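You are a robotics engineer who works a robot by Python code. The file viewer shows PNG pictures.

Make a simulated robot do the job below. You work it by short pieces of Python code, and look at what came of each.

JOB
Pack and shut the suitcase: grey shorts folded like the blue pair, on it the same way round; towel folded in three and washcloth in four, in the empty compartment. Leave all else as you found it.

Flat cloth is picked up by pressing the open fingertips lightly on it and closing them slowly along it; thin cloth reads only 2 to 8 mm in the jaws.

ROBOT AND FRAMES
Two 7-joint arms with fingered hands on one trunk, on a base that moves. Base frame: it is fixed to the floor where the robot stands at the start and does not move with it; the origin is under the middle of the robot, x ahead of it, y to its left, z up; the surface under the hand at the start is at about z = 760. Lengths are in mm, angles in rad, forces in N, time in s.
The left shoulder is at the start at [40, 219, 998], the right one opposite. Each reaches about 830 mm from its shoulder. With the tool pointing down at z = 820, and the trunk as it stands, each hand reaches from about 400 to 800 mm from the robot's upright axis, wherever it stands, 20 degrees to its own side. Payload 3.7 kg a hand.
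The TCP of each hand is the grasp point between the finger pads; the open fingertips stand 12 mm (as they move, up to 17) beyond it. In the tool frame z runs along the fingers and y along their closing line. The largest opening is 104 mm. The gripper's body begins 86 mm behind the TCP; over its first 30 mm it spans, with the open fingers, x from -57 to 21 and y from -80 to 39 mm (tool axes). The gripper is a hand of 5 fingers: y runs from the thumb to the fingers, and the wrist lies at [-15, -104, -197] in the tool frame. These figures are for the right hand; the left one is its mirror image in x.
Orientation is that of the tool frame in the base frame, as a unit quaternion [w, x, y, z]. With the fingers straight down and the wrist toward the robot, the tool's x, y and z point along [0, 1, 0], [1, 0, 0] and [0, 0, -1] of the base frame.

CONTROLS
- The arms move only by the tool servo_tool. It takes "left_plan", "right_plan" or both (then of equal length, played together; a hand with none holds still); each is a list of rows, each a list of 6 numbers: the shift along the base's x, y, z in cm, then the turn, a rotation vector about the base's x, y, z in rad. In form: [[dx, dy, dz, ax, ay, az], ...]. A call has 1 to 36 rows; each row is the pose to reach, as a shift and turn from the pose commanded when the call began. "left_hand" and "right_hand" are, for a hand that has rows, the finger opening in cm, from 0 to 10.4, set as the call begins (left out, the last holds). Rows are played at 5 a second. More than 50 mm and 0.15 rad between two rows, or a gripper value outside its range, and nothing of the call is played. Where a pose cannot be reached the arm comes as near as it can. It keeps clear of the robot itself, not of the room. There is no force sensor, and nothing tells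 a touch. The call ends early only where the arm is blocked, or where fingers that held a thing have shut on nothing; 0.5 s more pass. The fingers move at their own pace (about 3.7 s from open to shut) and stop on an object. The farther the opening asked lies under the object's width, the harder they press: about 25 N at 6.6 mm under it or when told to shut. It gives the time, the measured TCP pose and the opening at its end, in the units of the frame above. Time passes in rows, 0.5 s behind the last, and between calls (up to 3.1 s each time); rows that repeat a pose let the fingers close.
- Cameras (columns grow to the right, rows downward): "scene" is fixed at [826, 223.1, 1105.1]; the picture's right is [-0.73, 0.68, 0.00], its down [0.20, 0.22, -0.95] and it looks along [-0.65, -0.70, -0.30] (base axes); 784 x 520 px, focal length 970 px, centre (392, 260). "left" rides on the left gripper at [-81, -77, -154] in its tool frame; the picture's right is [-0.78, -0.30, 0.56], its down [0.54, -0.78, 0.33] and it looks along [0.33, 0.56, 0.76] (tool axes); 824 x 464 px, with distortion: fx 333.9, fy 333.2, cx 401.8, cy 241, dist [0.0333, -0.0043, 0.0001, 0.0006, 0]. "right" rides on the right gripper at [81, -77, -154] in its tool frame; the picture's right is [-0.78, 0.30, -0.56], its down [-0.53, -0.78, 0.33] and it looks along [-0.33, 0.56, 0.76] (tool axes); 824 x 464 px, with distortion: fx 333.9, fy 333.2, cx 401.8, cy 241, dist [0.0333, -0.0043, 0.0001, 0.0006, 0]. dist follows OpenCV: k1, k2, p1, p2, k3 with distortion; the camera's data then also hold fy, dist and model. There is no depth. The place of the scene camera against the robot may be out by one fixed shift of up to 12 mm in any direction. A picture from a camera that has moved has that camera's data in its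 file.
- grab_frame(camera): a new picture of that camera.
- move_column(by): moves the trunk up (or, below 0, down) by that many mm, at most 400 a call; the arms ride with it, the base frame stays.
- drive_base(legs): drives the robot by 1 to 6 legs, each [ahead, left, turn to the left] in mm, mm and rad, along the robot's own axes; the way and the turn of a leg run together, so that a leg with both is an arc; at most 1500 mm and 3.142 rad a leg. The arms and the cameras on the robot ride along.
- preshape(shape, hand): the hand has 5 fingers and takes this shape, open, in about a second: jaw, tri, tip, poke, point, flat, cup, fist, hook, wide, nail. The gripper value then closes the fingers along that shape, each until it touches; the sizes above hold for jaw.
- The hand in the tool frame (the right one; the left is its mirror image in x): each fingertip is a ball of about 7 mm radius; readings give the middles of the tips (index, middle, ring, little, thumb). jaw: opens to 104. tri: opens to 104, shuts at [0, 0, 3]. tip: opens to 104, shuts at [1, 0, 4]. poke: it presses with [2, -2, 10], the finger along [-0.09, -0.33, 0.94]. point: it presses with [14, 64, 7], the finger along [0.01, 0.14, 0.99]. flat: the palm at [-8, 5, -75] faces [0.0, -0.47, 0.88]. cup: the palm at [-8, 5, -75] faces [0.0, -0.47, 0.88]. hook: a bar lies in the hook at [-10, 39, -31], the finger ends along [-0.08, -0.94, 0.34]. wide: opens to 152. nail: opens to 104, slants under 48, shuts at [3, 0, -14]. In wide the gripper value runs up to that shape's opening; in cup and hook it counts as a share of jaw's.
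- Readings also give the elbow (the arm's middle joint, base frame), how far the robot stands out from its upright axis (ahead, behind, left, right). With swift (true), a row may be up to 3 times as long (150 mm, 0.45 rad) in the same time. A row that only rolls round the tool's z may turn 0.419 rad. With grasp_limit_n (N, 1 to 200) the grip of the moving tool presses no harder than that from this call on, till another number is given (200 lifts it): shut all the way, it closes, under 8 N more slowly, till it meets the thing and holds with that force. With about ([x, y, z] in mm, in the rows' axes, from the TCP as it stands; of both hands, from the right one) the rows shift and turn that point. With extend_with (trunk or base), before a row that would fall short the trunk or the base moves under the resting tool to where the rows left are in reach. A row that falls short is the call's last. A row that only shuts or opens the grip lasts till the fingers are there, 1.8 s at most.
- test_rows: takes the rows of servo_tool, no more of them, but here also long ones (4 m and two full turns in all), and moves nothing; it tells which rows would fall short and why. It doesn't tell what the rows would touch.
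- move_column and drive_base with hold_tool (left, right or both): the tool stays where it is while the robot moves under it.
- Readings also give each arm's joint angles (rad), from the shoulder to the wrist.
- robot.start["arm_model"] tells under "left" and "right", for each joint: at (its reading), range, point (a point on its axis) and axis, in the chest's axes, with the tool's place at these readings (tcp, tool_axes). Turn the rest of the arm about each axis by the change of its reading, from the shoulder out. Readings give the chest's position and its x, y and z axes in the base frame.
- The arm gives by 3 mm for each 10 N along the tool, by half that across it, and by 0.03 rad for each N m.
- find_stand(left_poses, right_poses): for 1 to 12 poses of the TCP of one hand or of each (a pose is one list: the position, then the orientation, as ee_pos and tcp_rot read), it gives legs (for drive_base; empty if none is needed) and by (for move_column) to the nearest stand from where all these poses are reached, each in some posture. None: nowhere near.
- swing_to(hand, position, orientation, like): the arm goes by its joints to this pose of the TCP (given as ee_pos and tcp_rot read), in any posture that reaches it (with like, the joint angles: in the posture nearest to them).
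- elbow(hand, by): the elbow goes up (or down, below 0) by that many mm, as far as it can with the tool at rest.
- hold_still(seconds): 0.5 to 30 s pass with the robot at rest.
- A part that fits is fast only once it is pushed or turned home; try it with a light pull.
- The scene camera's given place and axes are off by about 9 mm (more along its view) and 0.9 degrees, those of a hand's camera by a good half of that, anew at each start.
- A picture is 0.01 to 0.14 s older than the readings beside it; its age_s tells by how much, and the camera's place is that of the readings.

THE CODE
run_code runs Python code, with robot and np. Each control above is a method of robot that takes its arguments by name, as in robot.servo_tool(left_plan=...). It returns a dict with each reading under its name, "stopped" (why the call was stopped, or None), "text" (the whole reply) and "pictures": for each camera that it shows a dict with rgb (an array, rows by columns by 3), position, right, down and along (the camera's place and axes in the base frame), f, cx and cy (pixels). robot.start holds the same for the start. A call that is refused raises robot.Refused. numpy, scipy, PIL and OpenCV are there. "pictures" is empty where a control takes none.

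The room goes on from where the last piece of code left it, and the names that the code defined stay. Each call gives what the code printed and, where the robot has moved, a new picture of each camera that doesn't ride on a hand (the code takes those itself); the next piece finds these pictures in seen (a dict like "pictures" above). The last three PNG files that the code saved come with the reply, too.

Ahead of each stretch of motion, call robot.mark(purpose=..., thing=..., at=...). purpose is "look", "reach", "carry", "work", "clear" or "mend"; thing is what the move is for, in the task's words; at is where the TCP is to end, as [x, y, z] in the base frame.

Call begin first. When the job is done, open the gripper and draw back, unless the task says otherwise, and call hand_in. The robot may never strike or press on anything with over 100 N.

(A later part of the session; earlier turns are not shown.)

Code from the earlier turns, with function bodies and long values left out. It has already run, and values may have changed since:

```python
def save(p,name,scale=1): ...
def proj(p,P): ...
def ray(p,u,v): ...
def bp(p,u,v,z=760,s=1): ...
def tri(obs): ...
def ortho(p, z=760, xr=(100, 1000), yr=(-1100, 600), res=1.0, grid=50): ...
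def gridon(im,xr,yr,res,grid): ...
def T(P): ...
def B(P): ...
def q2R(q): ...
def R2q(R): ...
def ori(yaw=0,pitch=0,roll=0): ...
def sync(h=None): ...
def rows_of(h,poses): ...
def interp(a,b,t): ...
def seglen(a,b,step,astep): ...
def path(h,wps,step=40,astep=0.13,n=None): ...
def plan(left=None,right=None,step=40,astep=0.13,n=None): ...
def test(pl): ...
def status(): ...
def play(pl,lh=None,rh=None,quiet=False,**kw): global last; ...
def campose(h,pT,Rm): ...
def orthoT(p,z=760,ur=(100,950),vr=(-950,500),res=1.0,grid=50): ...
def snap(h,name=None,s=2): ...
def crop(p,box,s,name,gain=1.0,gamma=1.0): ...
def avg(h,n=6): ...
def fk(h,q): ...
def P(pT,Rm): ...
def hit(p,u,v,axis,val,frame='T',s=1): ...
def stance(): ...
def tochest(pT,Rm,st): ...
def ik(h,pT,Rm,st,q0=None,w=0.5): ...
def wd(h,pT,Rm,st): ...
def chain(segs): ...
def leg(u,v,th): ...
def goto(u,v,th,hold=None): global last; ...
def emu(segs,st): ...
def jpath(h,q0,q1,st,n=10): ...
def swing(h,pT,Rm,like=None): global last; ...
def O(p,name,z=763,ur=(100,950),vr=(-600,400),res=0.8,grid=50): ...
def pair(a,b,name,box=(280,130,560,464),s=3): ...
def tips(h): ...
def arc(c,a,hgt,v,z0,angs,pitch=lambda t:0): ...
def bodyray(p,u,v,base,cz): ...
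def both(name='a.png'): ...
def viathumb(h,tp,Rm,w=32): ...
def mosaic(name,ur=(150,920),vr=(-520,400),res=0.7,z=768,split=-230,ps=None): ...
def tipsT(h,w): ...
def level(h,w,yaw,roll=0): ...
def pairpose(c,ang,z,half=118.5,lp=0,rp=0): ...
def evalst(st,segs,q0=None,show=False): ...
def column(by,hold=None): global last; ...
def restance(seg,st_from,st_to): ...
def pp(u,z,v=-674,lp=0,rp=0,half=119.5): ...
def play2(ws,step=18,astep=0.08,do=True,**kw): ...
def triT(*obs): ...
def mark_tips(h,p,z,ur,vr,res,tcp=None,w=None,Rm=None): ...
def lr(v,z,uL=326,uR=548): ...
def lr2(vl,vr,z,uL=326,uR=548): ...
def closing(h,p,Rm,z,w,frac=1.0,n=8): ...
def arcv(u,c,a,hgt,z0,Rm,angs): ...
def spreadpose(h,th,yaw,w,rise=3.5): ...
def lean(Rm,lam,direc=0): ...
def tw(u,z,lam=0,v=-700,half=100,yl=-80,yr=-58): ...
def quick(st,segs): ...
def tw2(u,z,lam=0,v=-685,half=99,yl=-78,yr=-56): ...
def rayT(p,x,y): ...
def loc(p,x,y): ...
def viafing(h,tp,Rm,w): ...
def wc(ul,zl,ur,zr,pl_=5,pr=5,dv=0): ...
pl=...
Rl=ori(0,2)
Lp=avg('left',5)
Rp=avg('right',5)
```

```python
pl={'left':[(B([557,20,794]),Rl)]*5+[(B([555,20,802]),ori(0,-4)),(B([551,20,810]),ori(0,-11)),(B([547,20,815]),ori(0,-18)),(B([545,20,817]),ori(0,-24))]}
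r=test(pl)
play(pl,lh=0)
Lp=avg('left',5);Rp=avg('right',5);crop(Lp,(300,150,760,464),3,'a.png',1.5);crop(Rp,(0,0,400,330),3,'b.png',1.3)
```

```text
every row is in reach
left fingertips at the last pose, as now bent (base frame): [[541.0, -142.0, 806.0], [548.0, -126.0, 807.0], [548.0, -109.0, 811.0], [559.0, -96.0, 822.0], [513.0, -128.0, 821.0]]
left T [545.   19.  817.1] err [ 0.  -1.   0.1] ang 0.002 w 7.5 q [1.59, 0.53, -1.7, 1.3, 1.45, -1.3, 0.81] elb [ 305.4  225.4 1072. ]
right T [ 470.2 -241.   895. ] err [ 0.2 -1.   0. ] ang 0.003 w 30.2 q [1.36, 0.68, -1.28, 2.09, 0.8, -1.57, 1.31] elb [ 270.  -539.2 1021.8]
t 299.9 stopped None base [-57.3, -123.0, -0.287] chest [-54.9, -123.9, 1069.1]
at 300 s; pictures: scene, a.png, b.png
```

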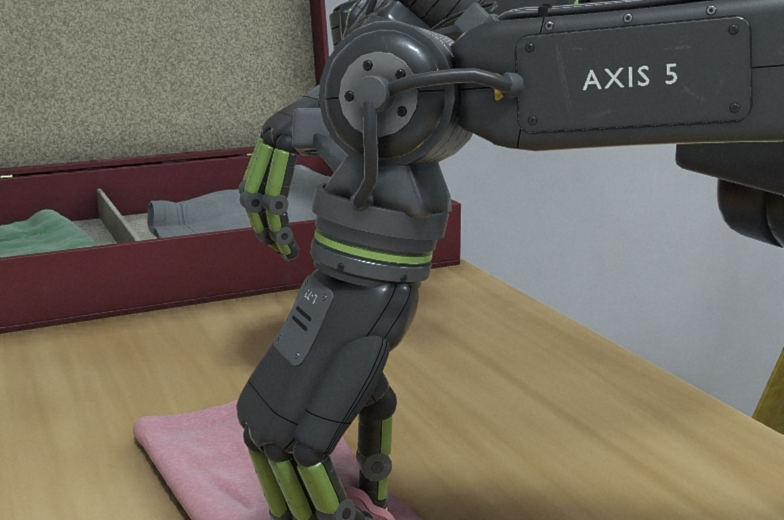

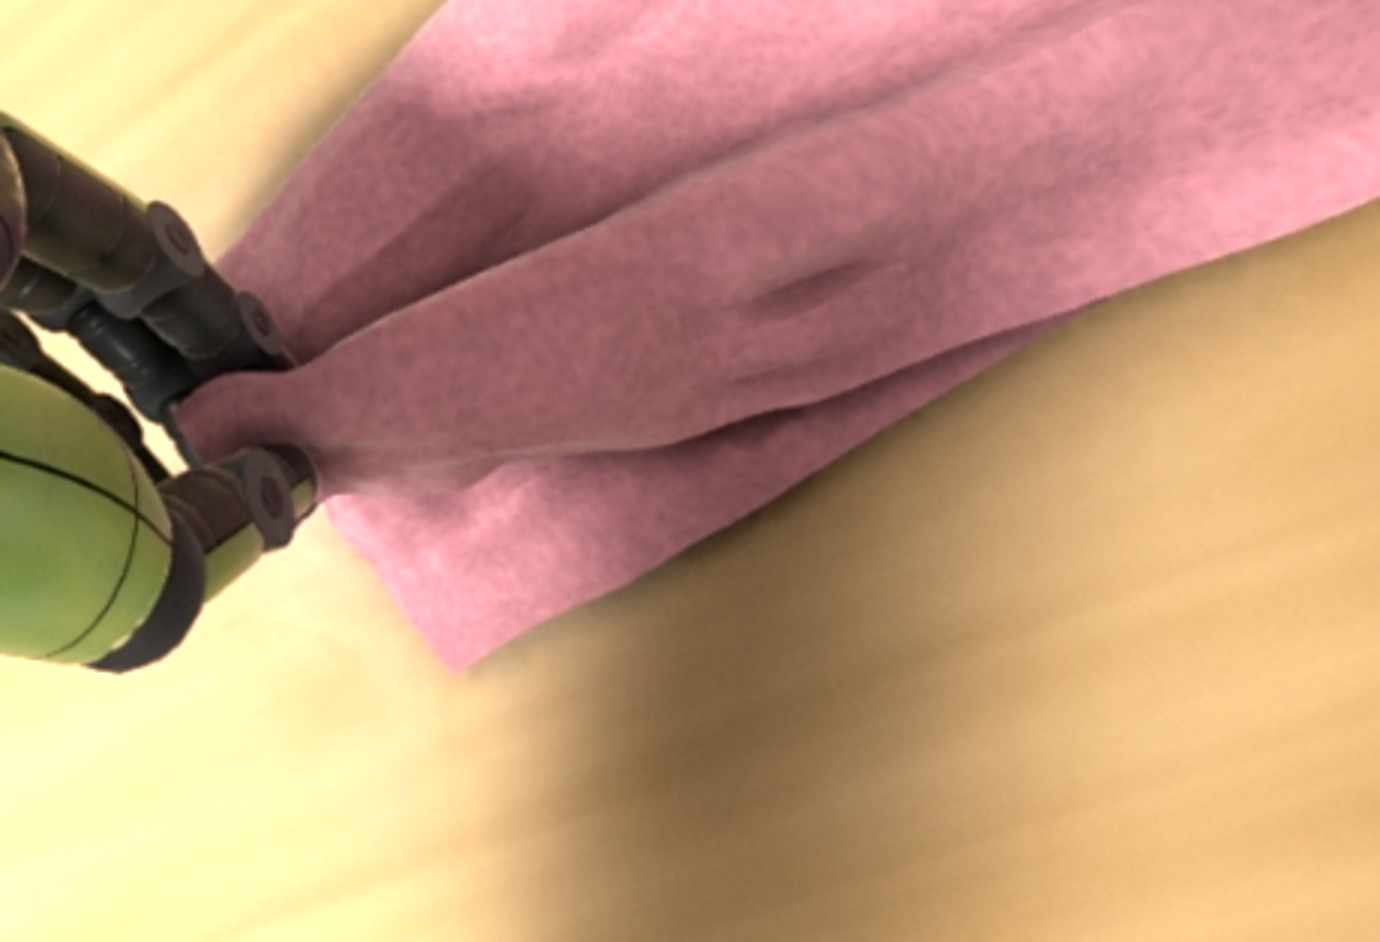

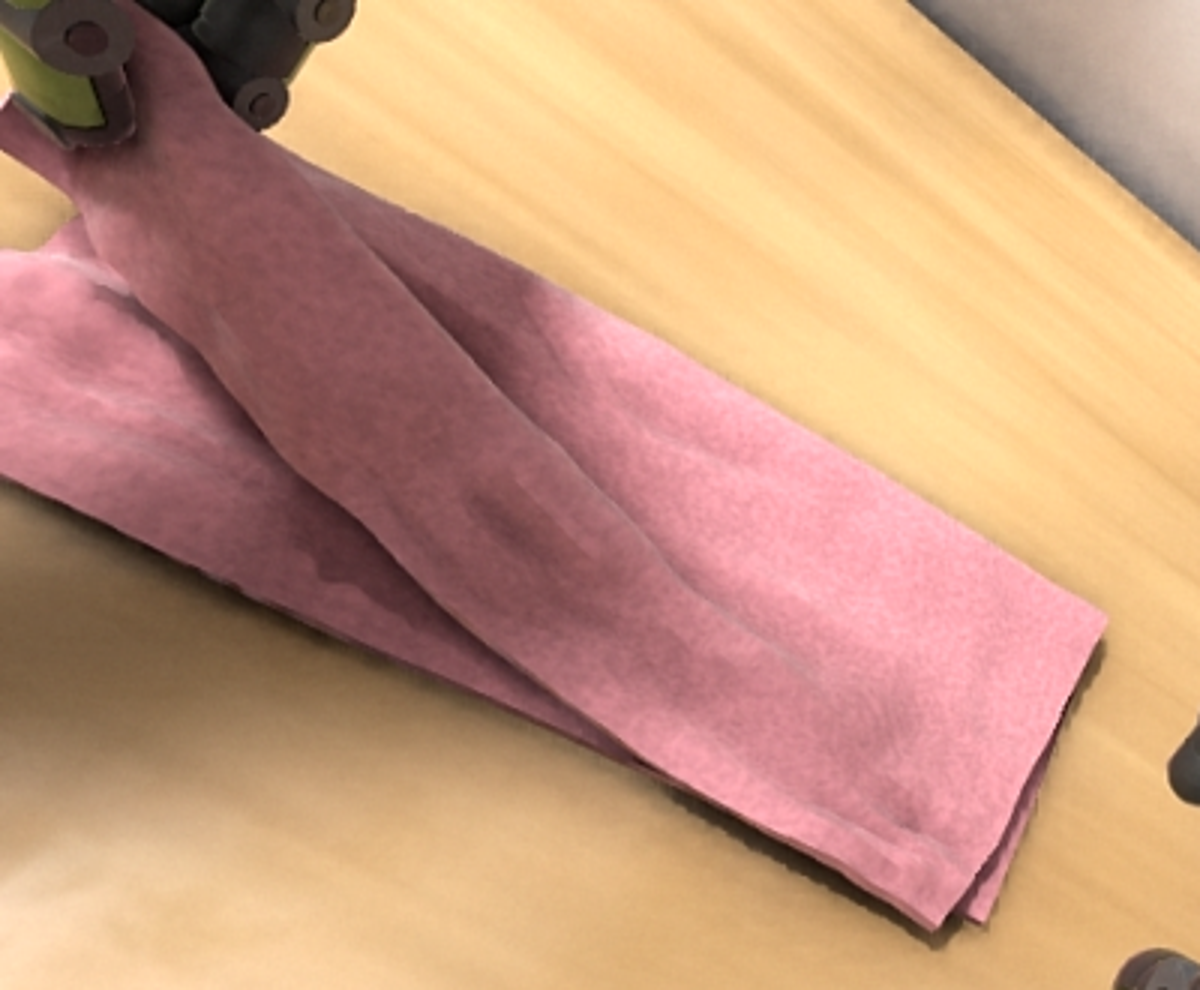

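```python
pl={'left':[(B([552,20,807]),ori(0,-27)),(B([561,20,797]),ori(0,-30)),(B([568,20,790]),ori(0,-32)),(B([571,20,787]),ori(0,-33))]}
r=test(pl)
play(pl);print(tips('left').round())
Lp=avg('left',5);Rp=avg('right',5);crop(Lp,(300,150,760,464),3,'a.png',1.5);crop(Rp,(0,0,400,330),3,'b.png',1.3)
```

```text
every row is in reach
left fingertips at the last pose, as now bent (base frame): [[560.0, -146.0, 777.0], [564.0, -131.0, 780.0], [567.0, -114.0, 784.0], [578.0, -103.0, 793.0], [551.0, -139.0, 789.0]]
left T [570.4  19.3 787.2] err [-0.6 -0.7  0.2] ang 0.003 w 7.5 q [1.51, 0.33, -1.67, 0.85, 1.57, -1.38, 0.54] elb [ 326.7  166.1 1048.1]
right T [ 469.7 -240.9  895.3] err [-0.3 -0.9  0.3] ang 0.004 w 30.2 q [1.36, 0.68, -1.28, 2.09, 0.8, -1.57, 1.31] elb [ 270.  -539.2 1021.8]
t 301.2 stopped None base [-57.3, -123.0, -0.287] chest [-55.1, -123.8, 1069.1]
[[578.  14. 777.]
 [578.  31. 781.]
 [575.  48. 784.]
 [583.  61. 793.]
 [568.  18. 789.]]
at 301 s; pictures: scene, a.png, b.png
```

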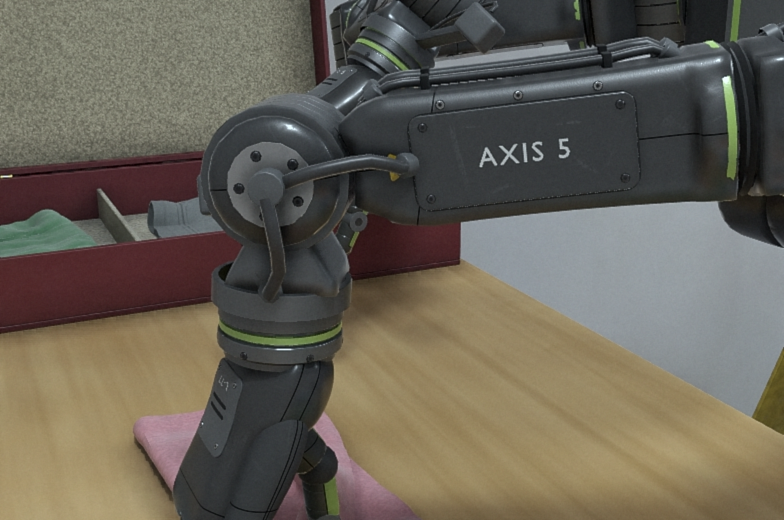

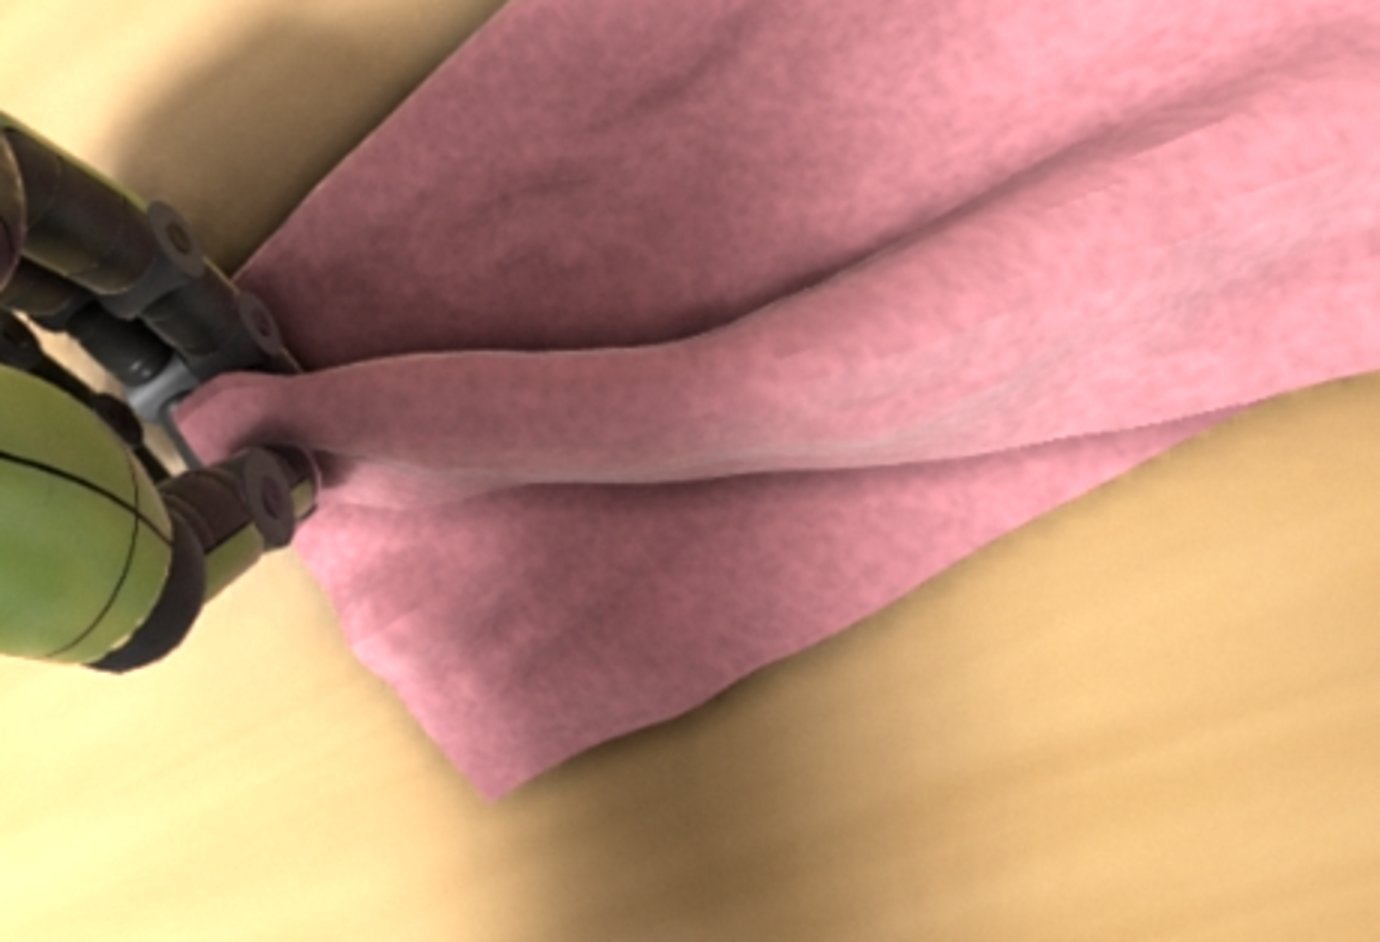

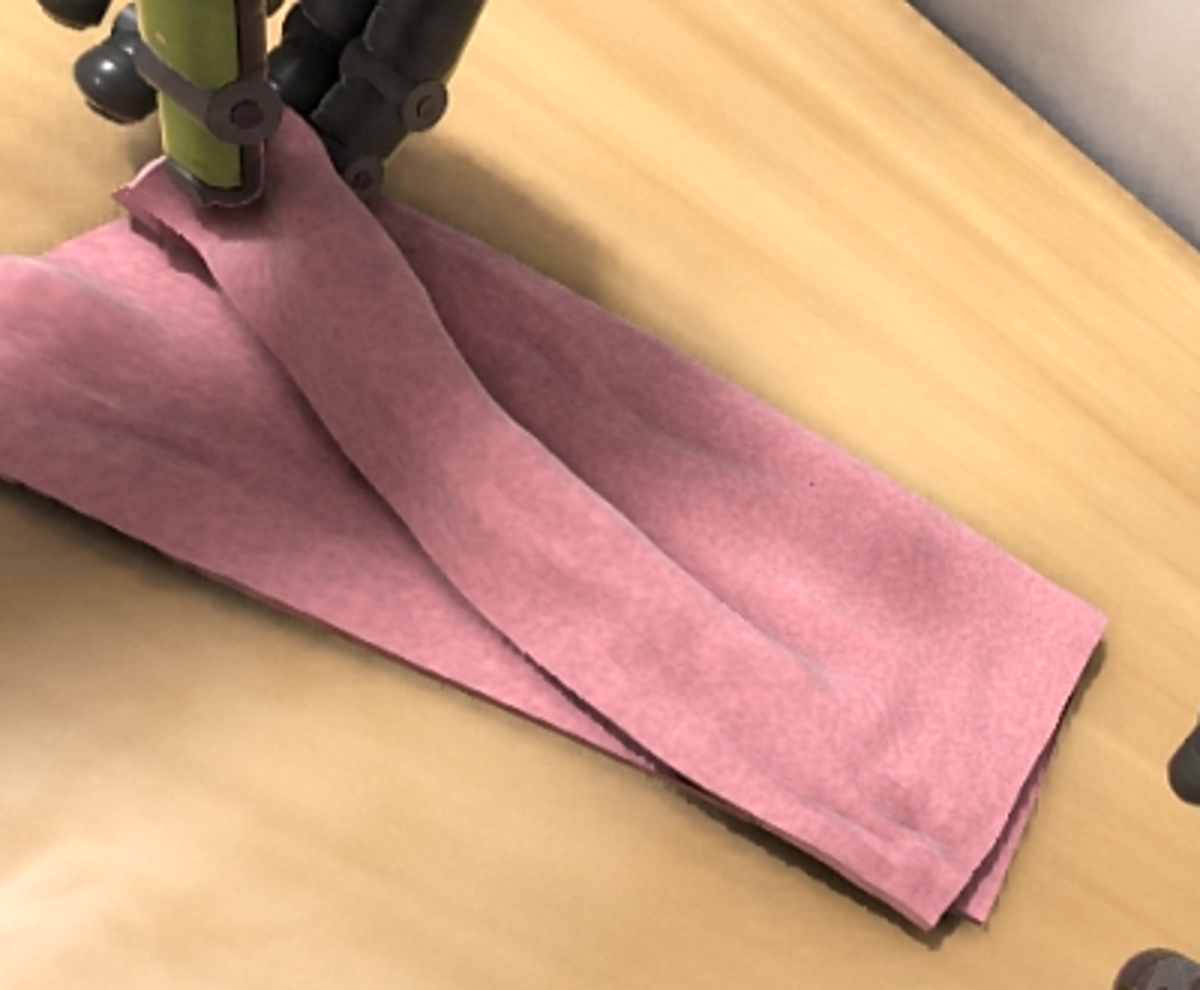

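```python
Rl=ori(0,-33);y=T(Rl[:,1]);p0=np.array([571,20,787.])
play({'left':[(B(p0-y*19*min(1,(i+1)/7)),Rl) for i in range(8)]},lh=45);print(tips('left').round())
Lp=avg('left',5);Rp=avg('right',5);crop(Lp,(300,150,760,464),3,'a.png',1.5);crop(Rp,(0,0,400,330),3,'b.png',1.3)
```

```text
left T [555.   19.  797.6] err [-0.1 -1.   0.3] ang 0.004 w 45.5 q [1.53, 0.39, -1.66, 0.99, 1.55, -1.4, 0.62] elb [ 321.2  185.4 1055. ]
right T [ 469.8 -240.9  895.2] err [-0.2 -0.9  0.2] ang 0.004 w 30.2 q [1.36, 0.68, -1.28, 2.09, 0.8, -1.57, 1.31] elb [ 270.4 -540.3 1022. ]
t 302.9 stopped None base [-57.3, -123.0, -0.287] chest [-55.1, -123.7, 1069.1]
[[578.  12. 778.]
 [578.  30. 778.]
 [580.  47. 781.]
 [588.  62. 790.]
 [526.  19. 812.]]
at 303 s; pictures: scene, a.png, b.png
```

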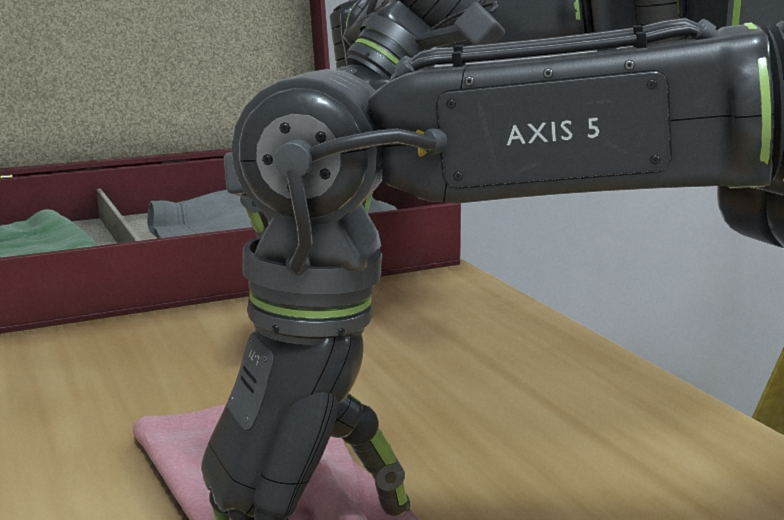

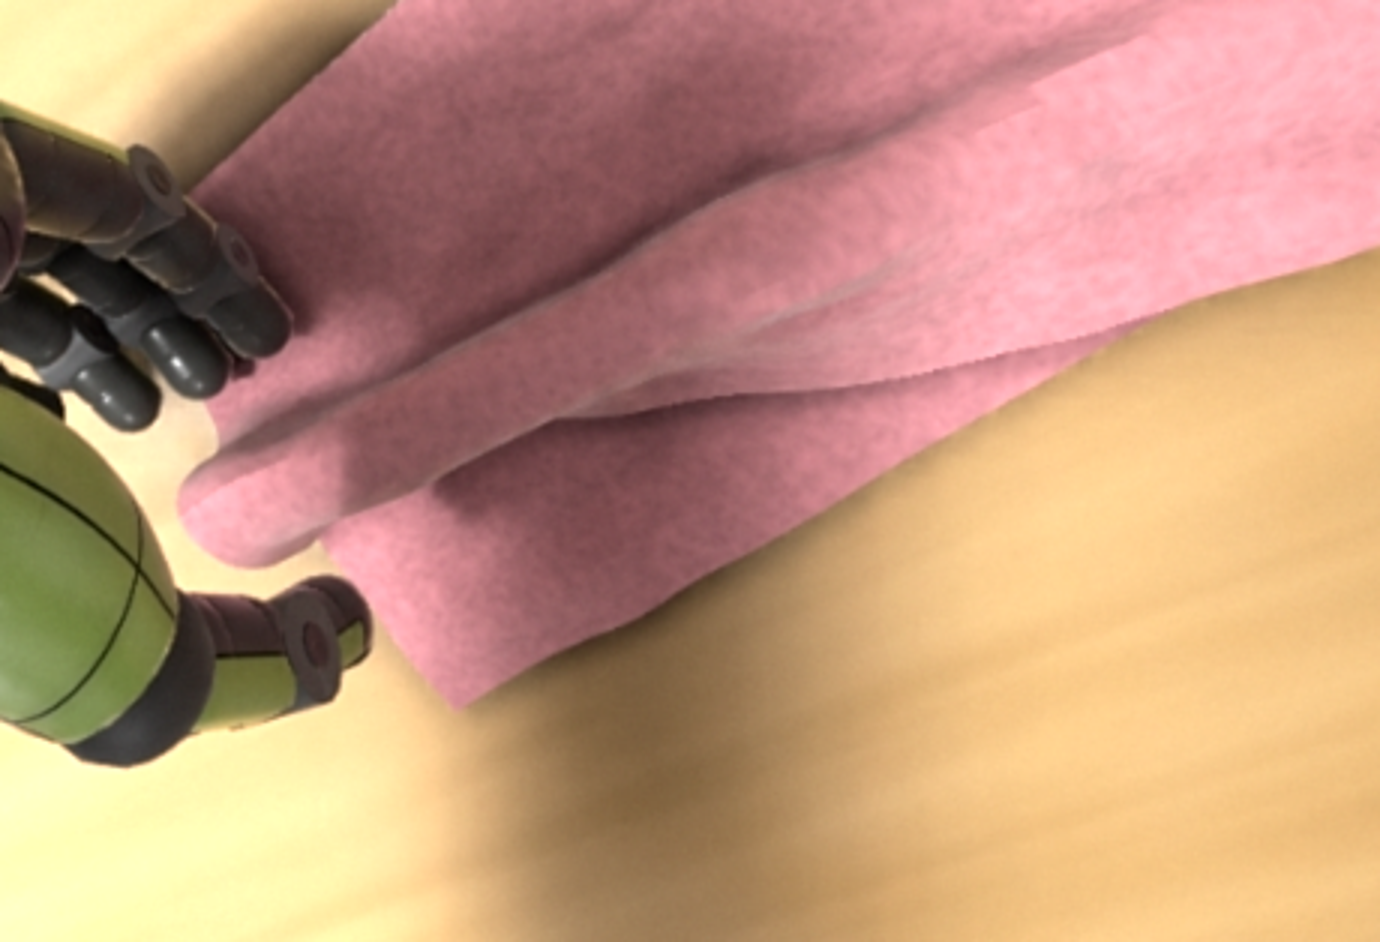

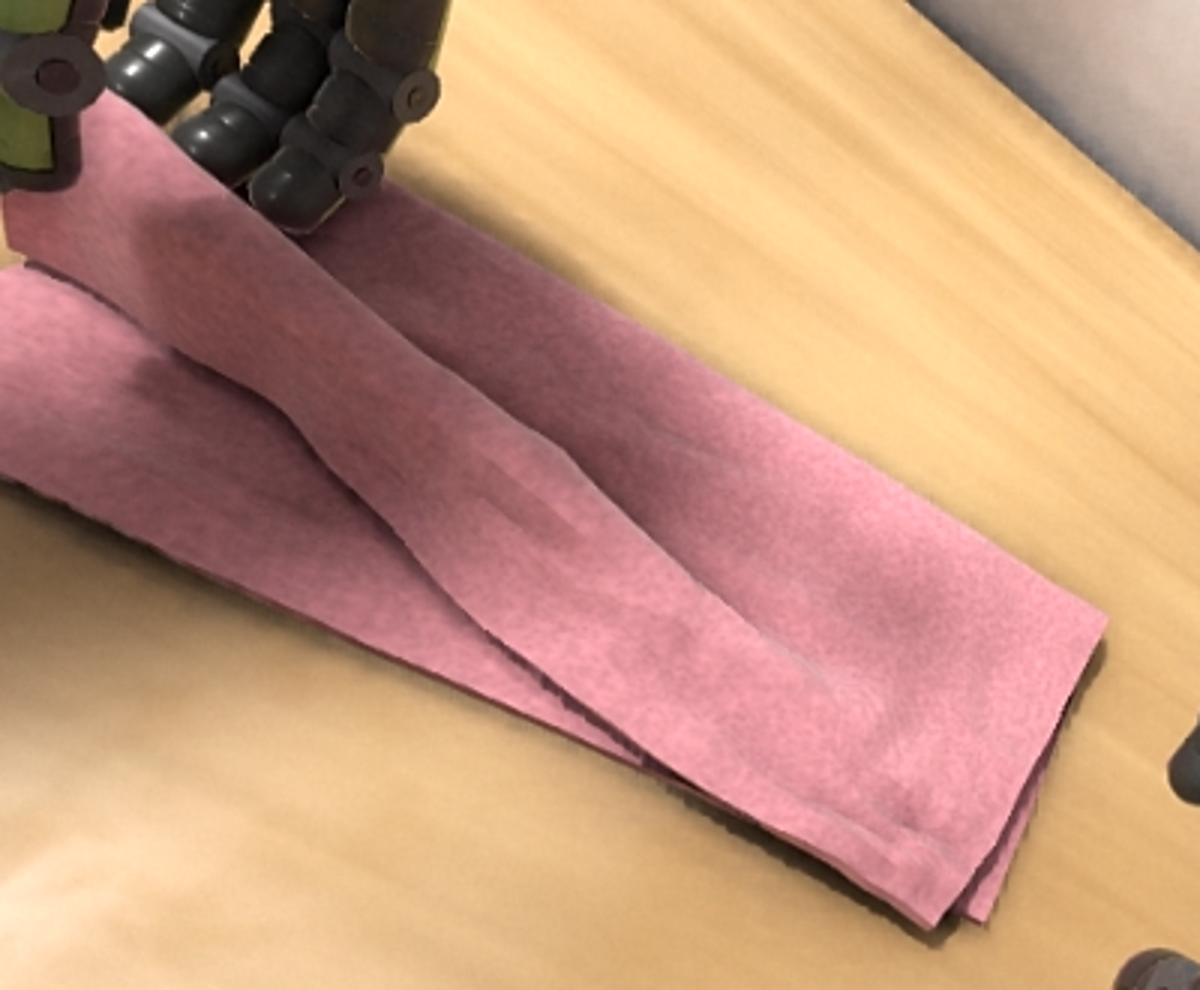

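```python
Rh=ori(-85,50)
a=viathumb('left',[547,66,781],Rh,45);print(np.round(a))
ws=[([553,30,830],ori(-8,-24)),([550,45,850],ori(-45,12)),([549,52,830],ori(-75,42)),(a,Rh)]
evalst(stance(),[dict(left=w) for w in ws],show=True)
pl=plan(left=ws,step=25,astep=0.13);r=test(pl);print(len(pl['left']))
```

```text
[548.  49. 806.]
left [1.58, 0.51, -1.65, 1.23, 1.48, -1.32, 0.6] e 0.0 elb [ 306.5  223.8 1070.9] wd 523
left [1.38, 0.94, -1.46, 1.63, 1.56, -0.69, -0.14] e 0.0 elb [ 222.1  329.2 1032.7] wd 449
left [0.86, 0.72, -0.75, 1.08, 2.34, -1.17, -1.49] e 0.0 elb [217.2 284.8 918. ] wd 544
left [0.96, 0.51, -0.73, 0.58, 2.4, -1.56, -1.76] e 0.0 elb [261.1 229.  919.1] wd 596
every row is in reach
left fingertips at the last pose, as now bent (base frame): [[530.0, -126.0, 826.0], [547.0, -129.0, 826.0], [564.0, -130.0, 828.0], [581.0, -125.0, 838.0], [544.0, -88.0, 780.0]]
16
at 303 s; pictures: scene
```

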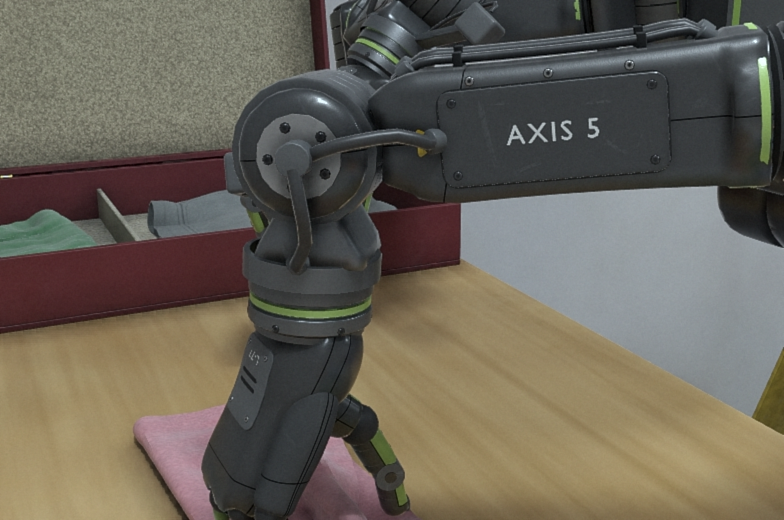

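```python
Rh=ori(-78,48)
a=viathumb('left',[545,68,781],Rh,45);print(np.round(a))
ws=[([553,30,830],ori(-8,-24)),([550,45,850],ori(-42,12)),([549,52,830],ori(-70,41)),(a,Rh)]
robot.mark(purpose='mend',thing='washcloth',at=B(a).tolist())
pl=plan(left=ws,step=25,astep=0.13);r=test(pl);print(len(pl['left']))
if 'every row is in reach' in r['text']: play(pl)
print(tips('left').round())
Lp=avg('left',5);Rp=avg('right',5);crop(Lp,(260,150,720,464),3,'a.png',1.5);crop(Rp,(0,0,400,330),3,'b.png',1.3)
```

```text
[549.  51. 805.]
every row is in reach
left fingertips at the last pose, as now bent (base frame): [[534.0, -127.0, 825.0], [551.0, -128.0, 825.0], [568.0, -127.0, 827.0], [583.0, -119.0, 837.0], [543.0, -85.0, 780.0]]
16
left T [548.8  50.5 805.4] err [ 0.1 -0.1  0.1] ang 0.003 w 45.5 q [0.87, 0.66, -0.81, 0.89, 2.5, -1.29, -1.69] elb [227.7 267.6 912.1]
right T [ 470.  -240.3  895.1] err [-0.  -0.3  0.1] ang 0.003 w 30.2 q [1.36, 0.68, -1.28, 2.09, 0.8, -1.57, 1.31] elb [ 270.2 -539.3 1022. ]
t 306.6 stopped None base [-57.2, -123.0, -0.287] chest [-54.9, -123.3, 1068.9]
[[547.  27. 825.]
 [564.  30. 825.]
 [581.  37. 827.]
 [594.  47. 836.]
 [545.  69. 780.]]
at 307 s; pictures: scene, a.png, b.png
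```

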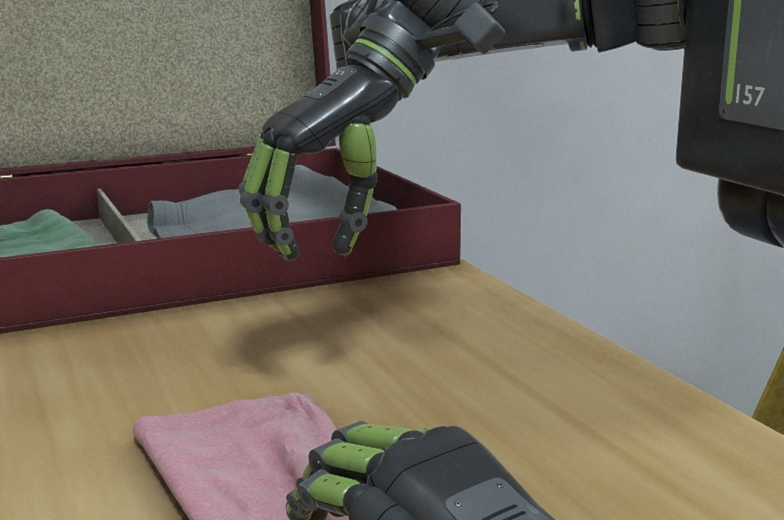

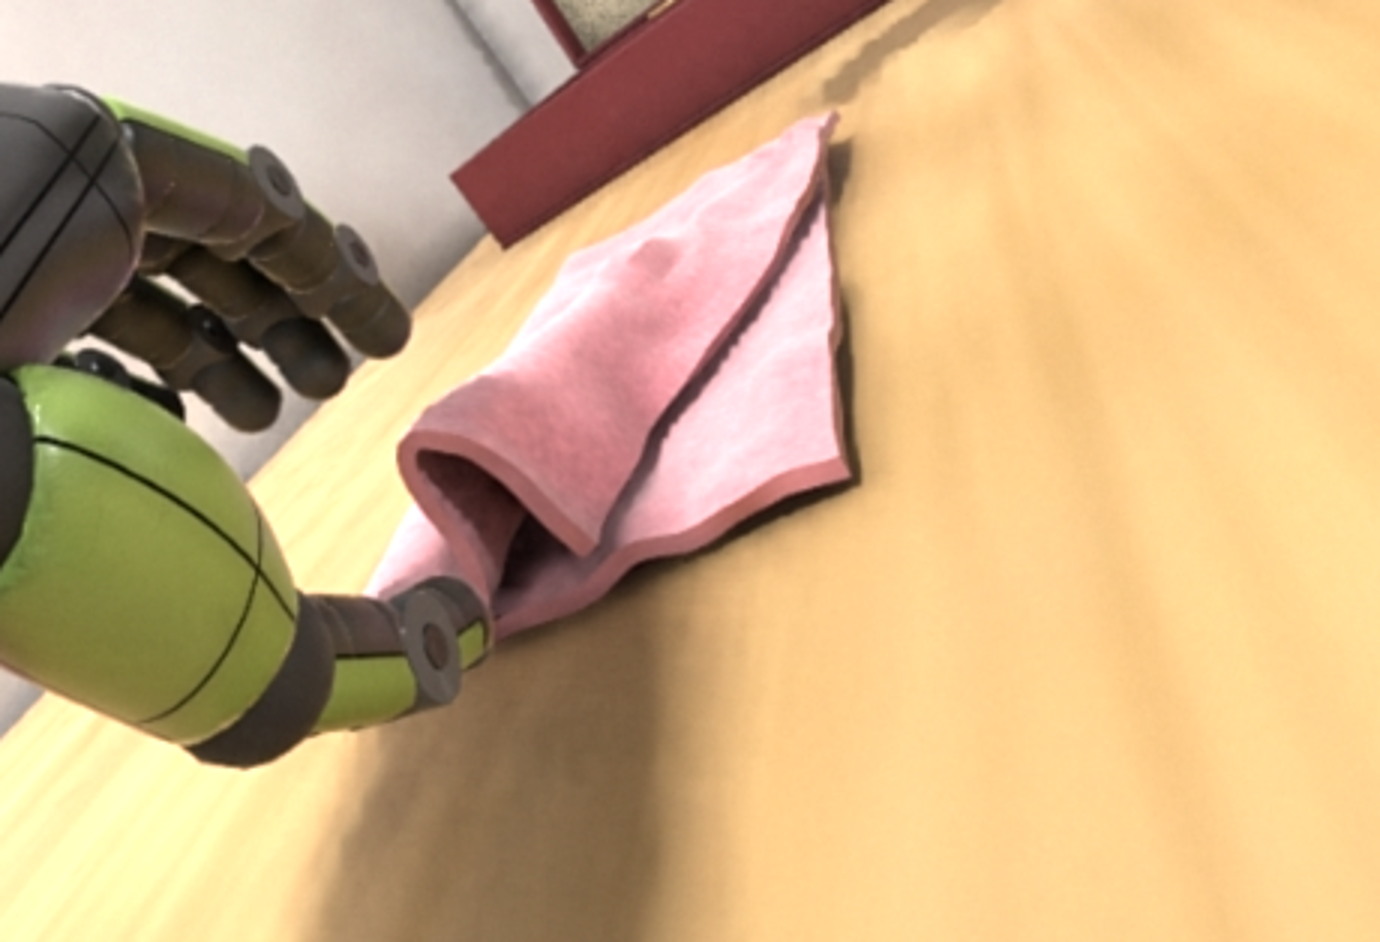

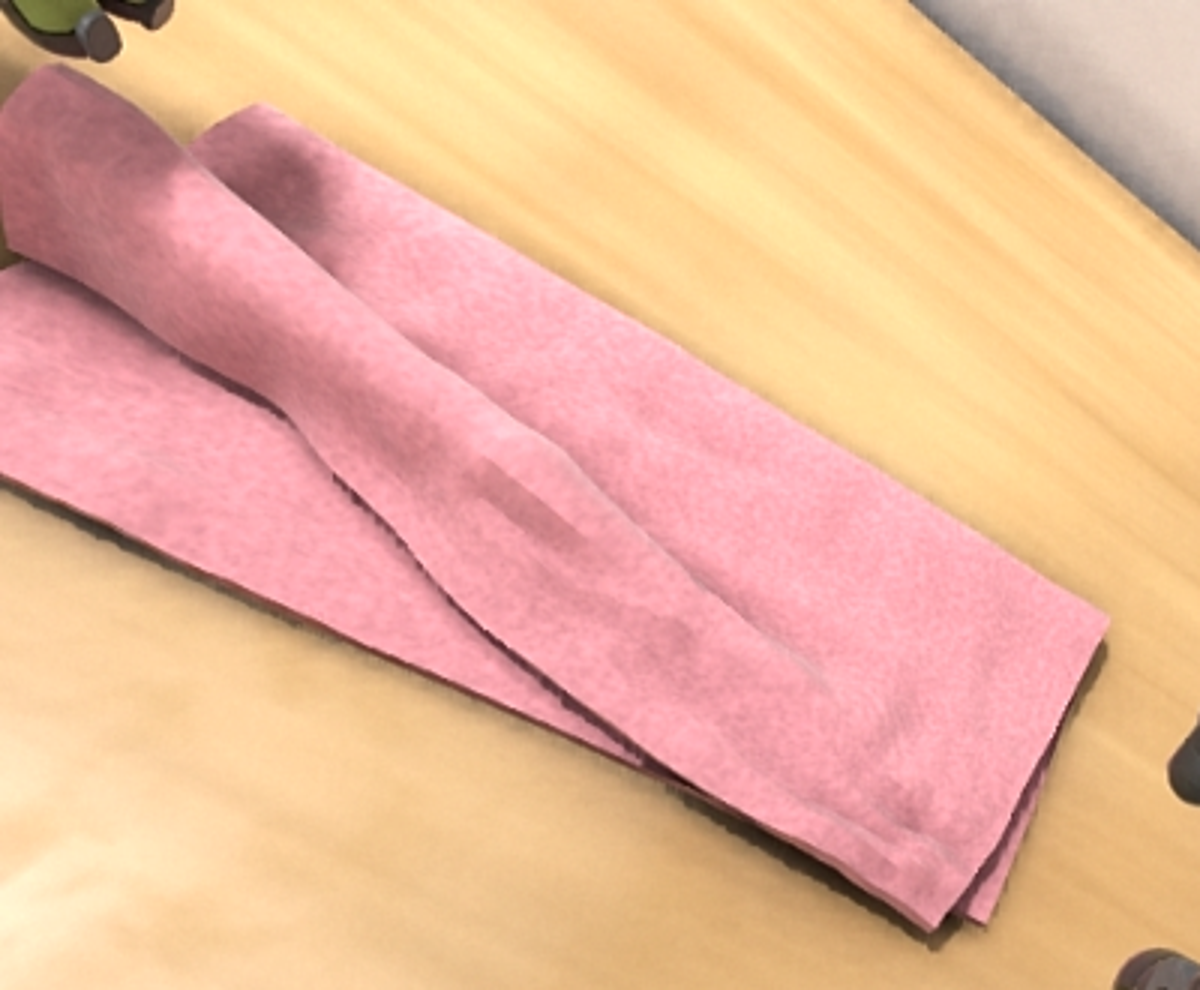

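```python
f=lambda x,y:(260+x/3,150+y/3)
for v in(36,42):
    print(v,{k:hit(Lp,*f(*q),1,v).round()[[0,2]].tolist() for k,q in dict(foot=(580,555),nearin=(510,490),crest=(422,452),farin=(450,515),farbase=(485,590),bl_corner=(850,478),hump=(640,545),floor=(540,610)).items()})
print(triT((Lp,*f(590,550)),(Rp,10/3,250/3)),triT((Lp,*f(410,432)),(Rp,55/3,65/3)))
print(hit(Lp,*f(850,480),2,761))
```

```text
36 {'foot': [543.0, 769.0], 'nearin': [547.0, 788.0], 'crest': [559.0, 803.0], 'farin': [563.0, 788.0], 'farbase': [568.0, 770.0], 'bl_corner': [489.0, 764.0], 'hump': [531.0, 766.0], 'floor': [560.0, 761.0]}
42 {'foot': [539.0, 772.0], 'nearin': [543.0, 790.0], 'crest': [555.0, 805.0], 'farin': [559.0, 791.0], 'farbase': [563.0, 773.0], 'bl_corner': [487.0, 767.0], 'hump': [527.0, 770.0], 'floor': [555.0, 765.0]}
(array([540.4,  36.4, 769.5]), [array([0.1, 0. ]), array([-0., -0.])]) (array([560.5,  35. , 808.5]), [array([-2.3, -0.4]), array([-0.2,  2.5])])
[491.   31.5 761. ]
at 307 s; pictures: none, as the robot has not moved
```

```python
vt=lambda u,v,z:(viathumb('left',[u,v,z],Rh,45),Rh)
play(plan(left=[vt(555,54,778),vt(555,38,777.5),vt(553,22,777.5)],step=10),quiet=True)
Lp=avg('left',2);crop(Lp,(260,150,720,464),2.5,'b.png',1.3)
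play(plan(left=[vt(535,20,780),vt(505,20,778),vt(492,24,776)],step=10))
Lp=avg('left',3);crop(Lp,(260,150,720,464),2.5,'a.png',1.3)
```

```text
left T [495.2   6.9 800. ] err [-0.5  0.4 -0.3] ang 0.004 w 45.5 q [0.65, 0.75, -0.71, 1.3, 2.44, -1.07, -1.59] elb [179.9 289.2 885.9]
right T [ 469.9 -240.3  895.1] err [-0.1 -0.3  0.1] ang 0.004 w 30.2 q [1.36, 0.68, -1.28, 2.09, 0.79, -1.57, 1.31] elb [ 270.2 -539.3 1022. ]
t 310.0 stopped None base [-57.3, -123.0, -0.287] chest [-55.6, -123.0, 1069.5]
at 310 s; pictures: scene, b.png, a.png
```

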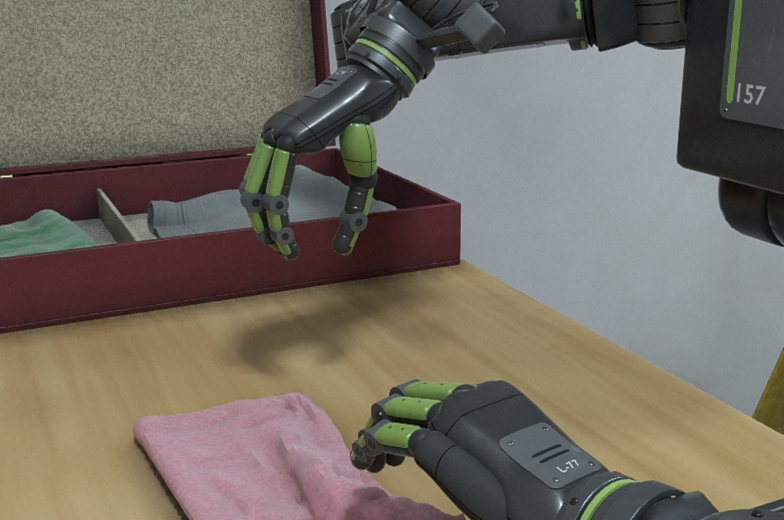

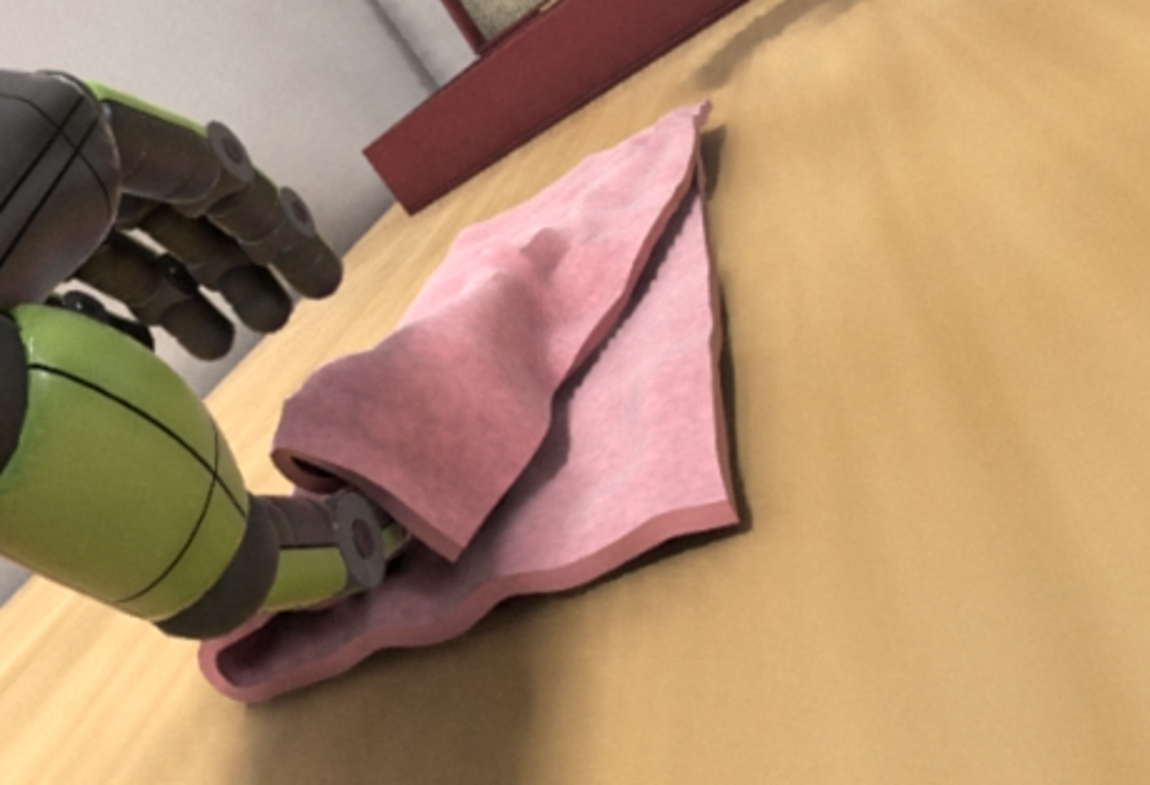

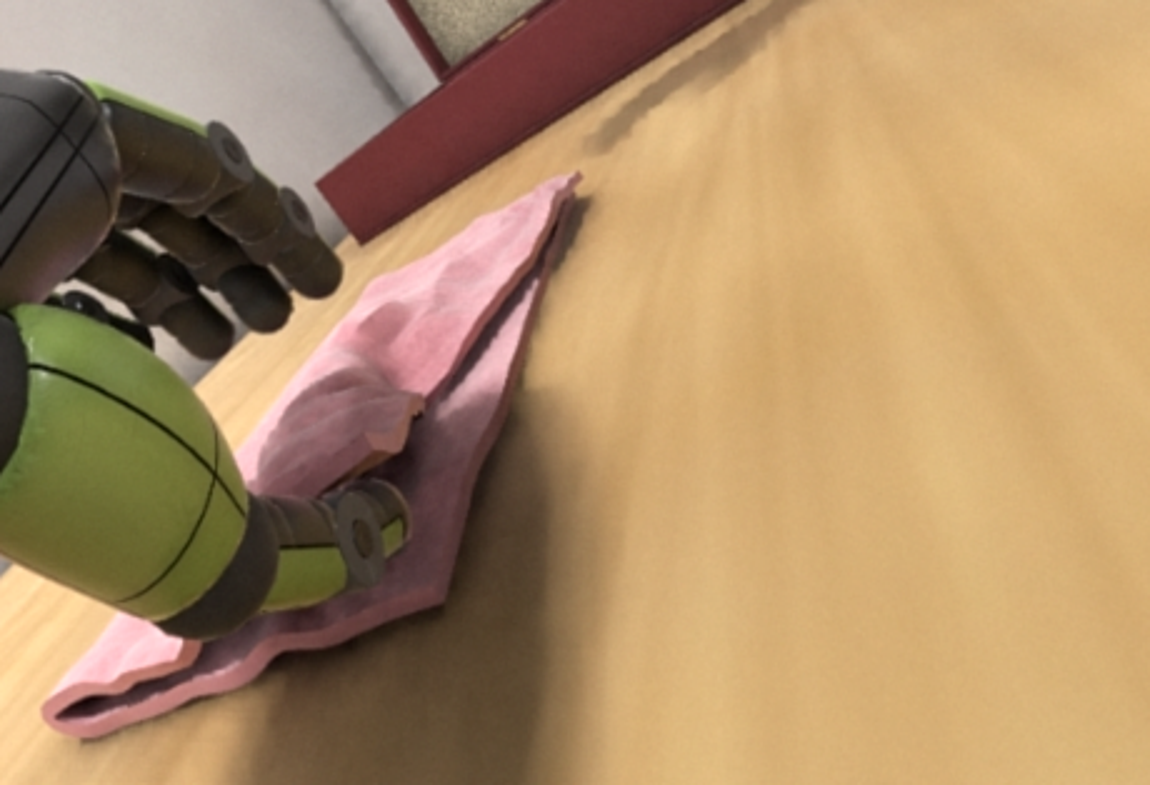

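```python
Rp=avg('right',5);Lp=avg('left',5);crop(Rp,(0,0,400,330),3,'b.png',1.3);O(Rp,'m.png',z=772,ur=(440,700),vr=(-300,80),res=0.35)
crop(Lp,(260,200,520,464),4.5,'a.png',1.5)
```

```text
at 310 s; pictures: b.png, m.png, a.png
```

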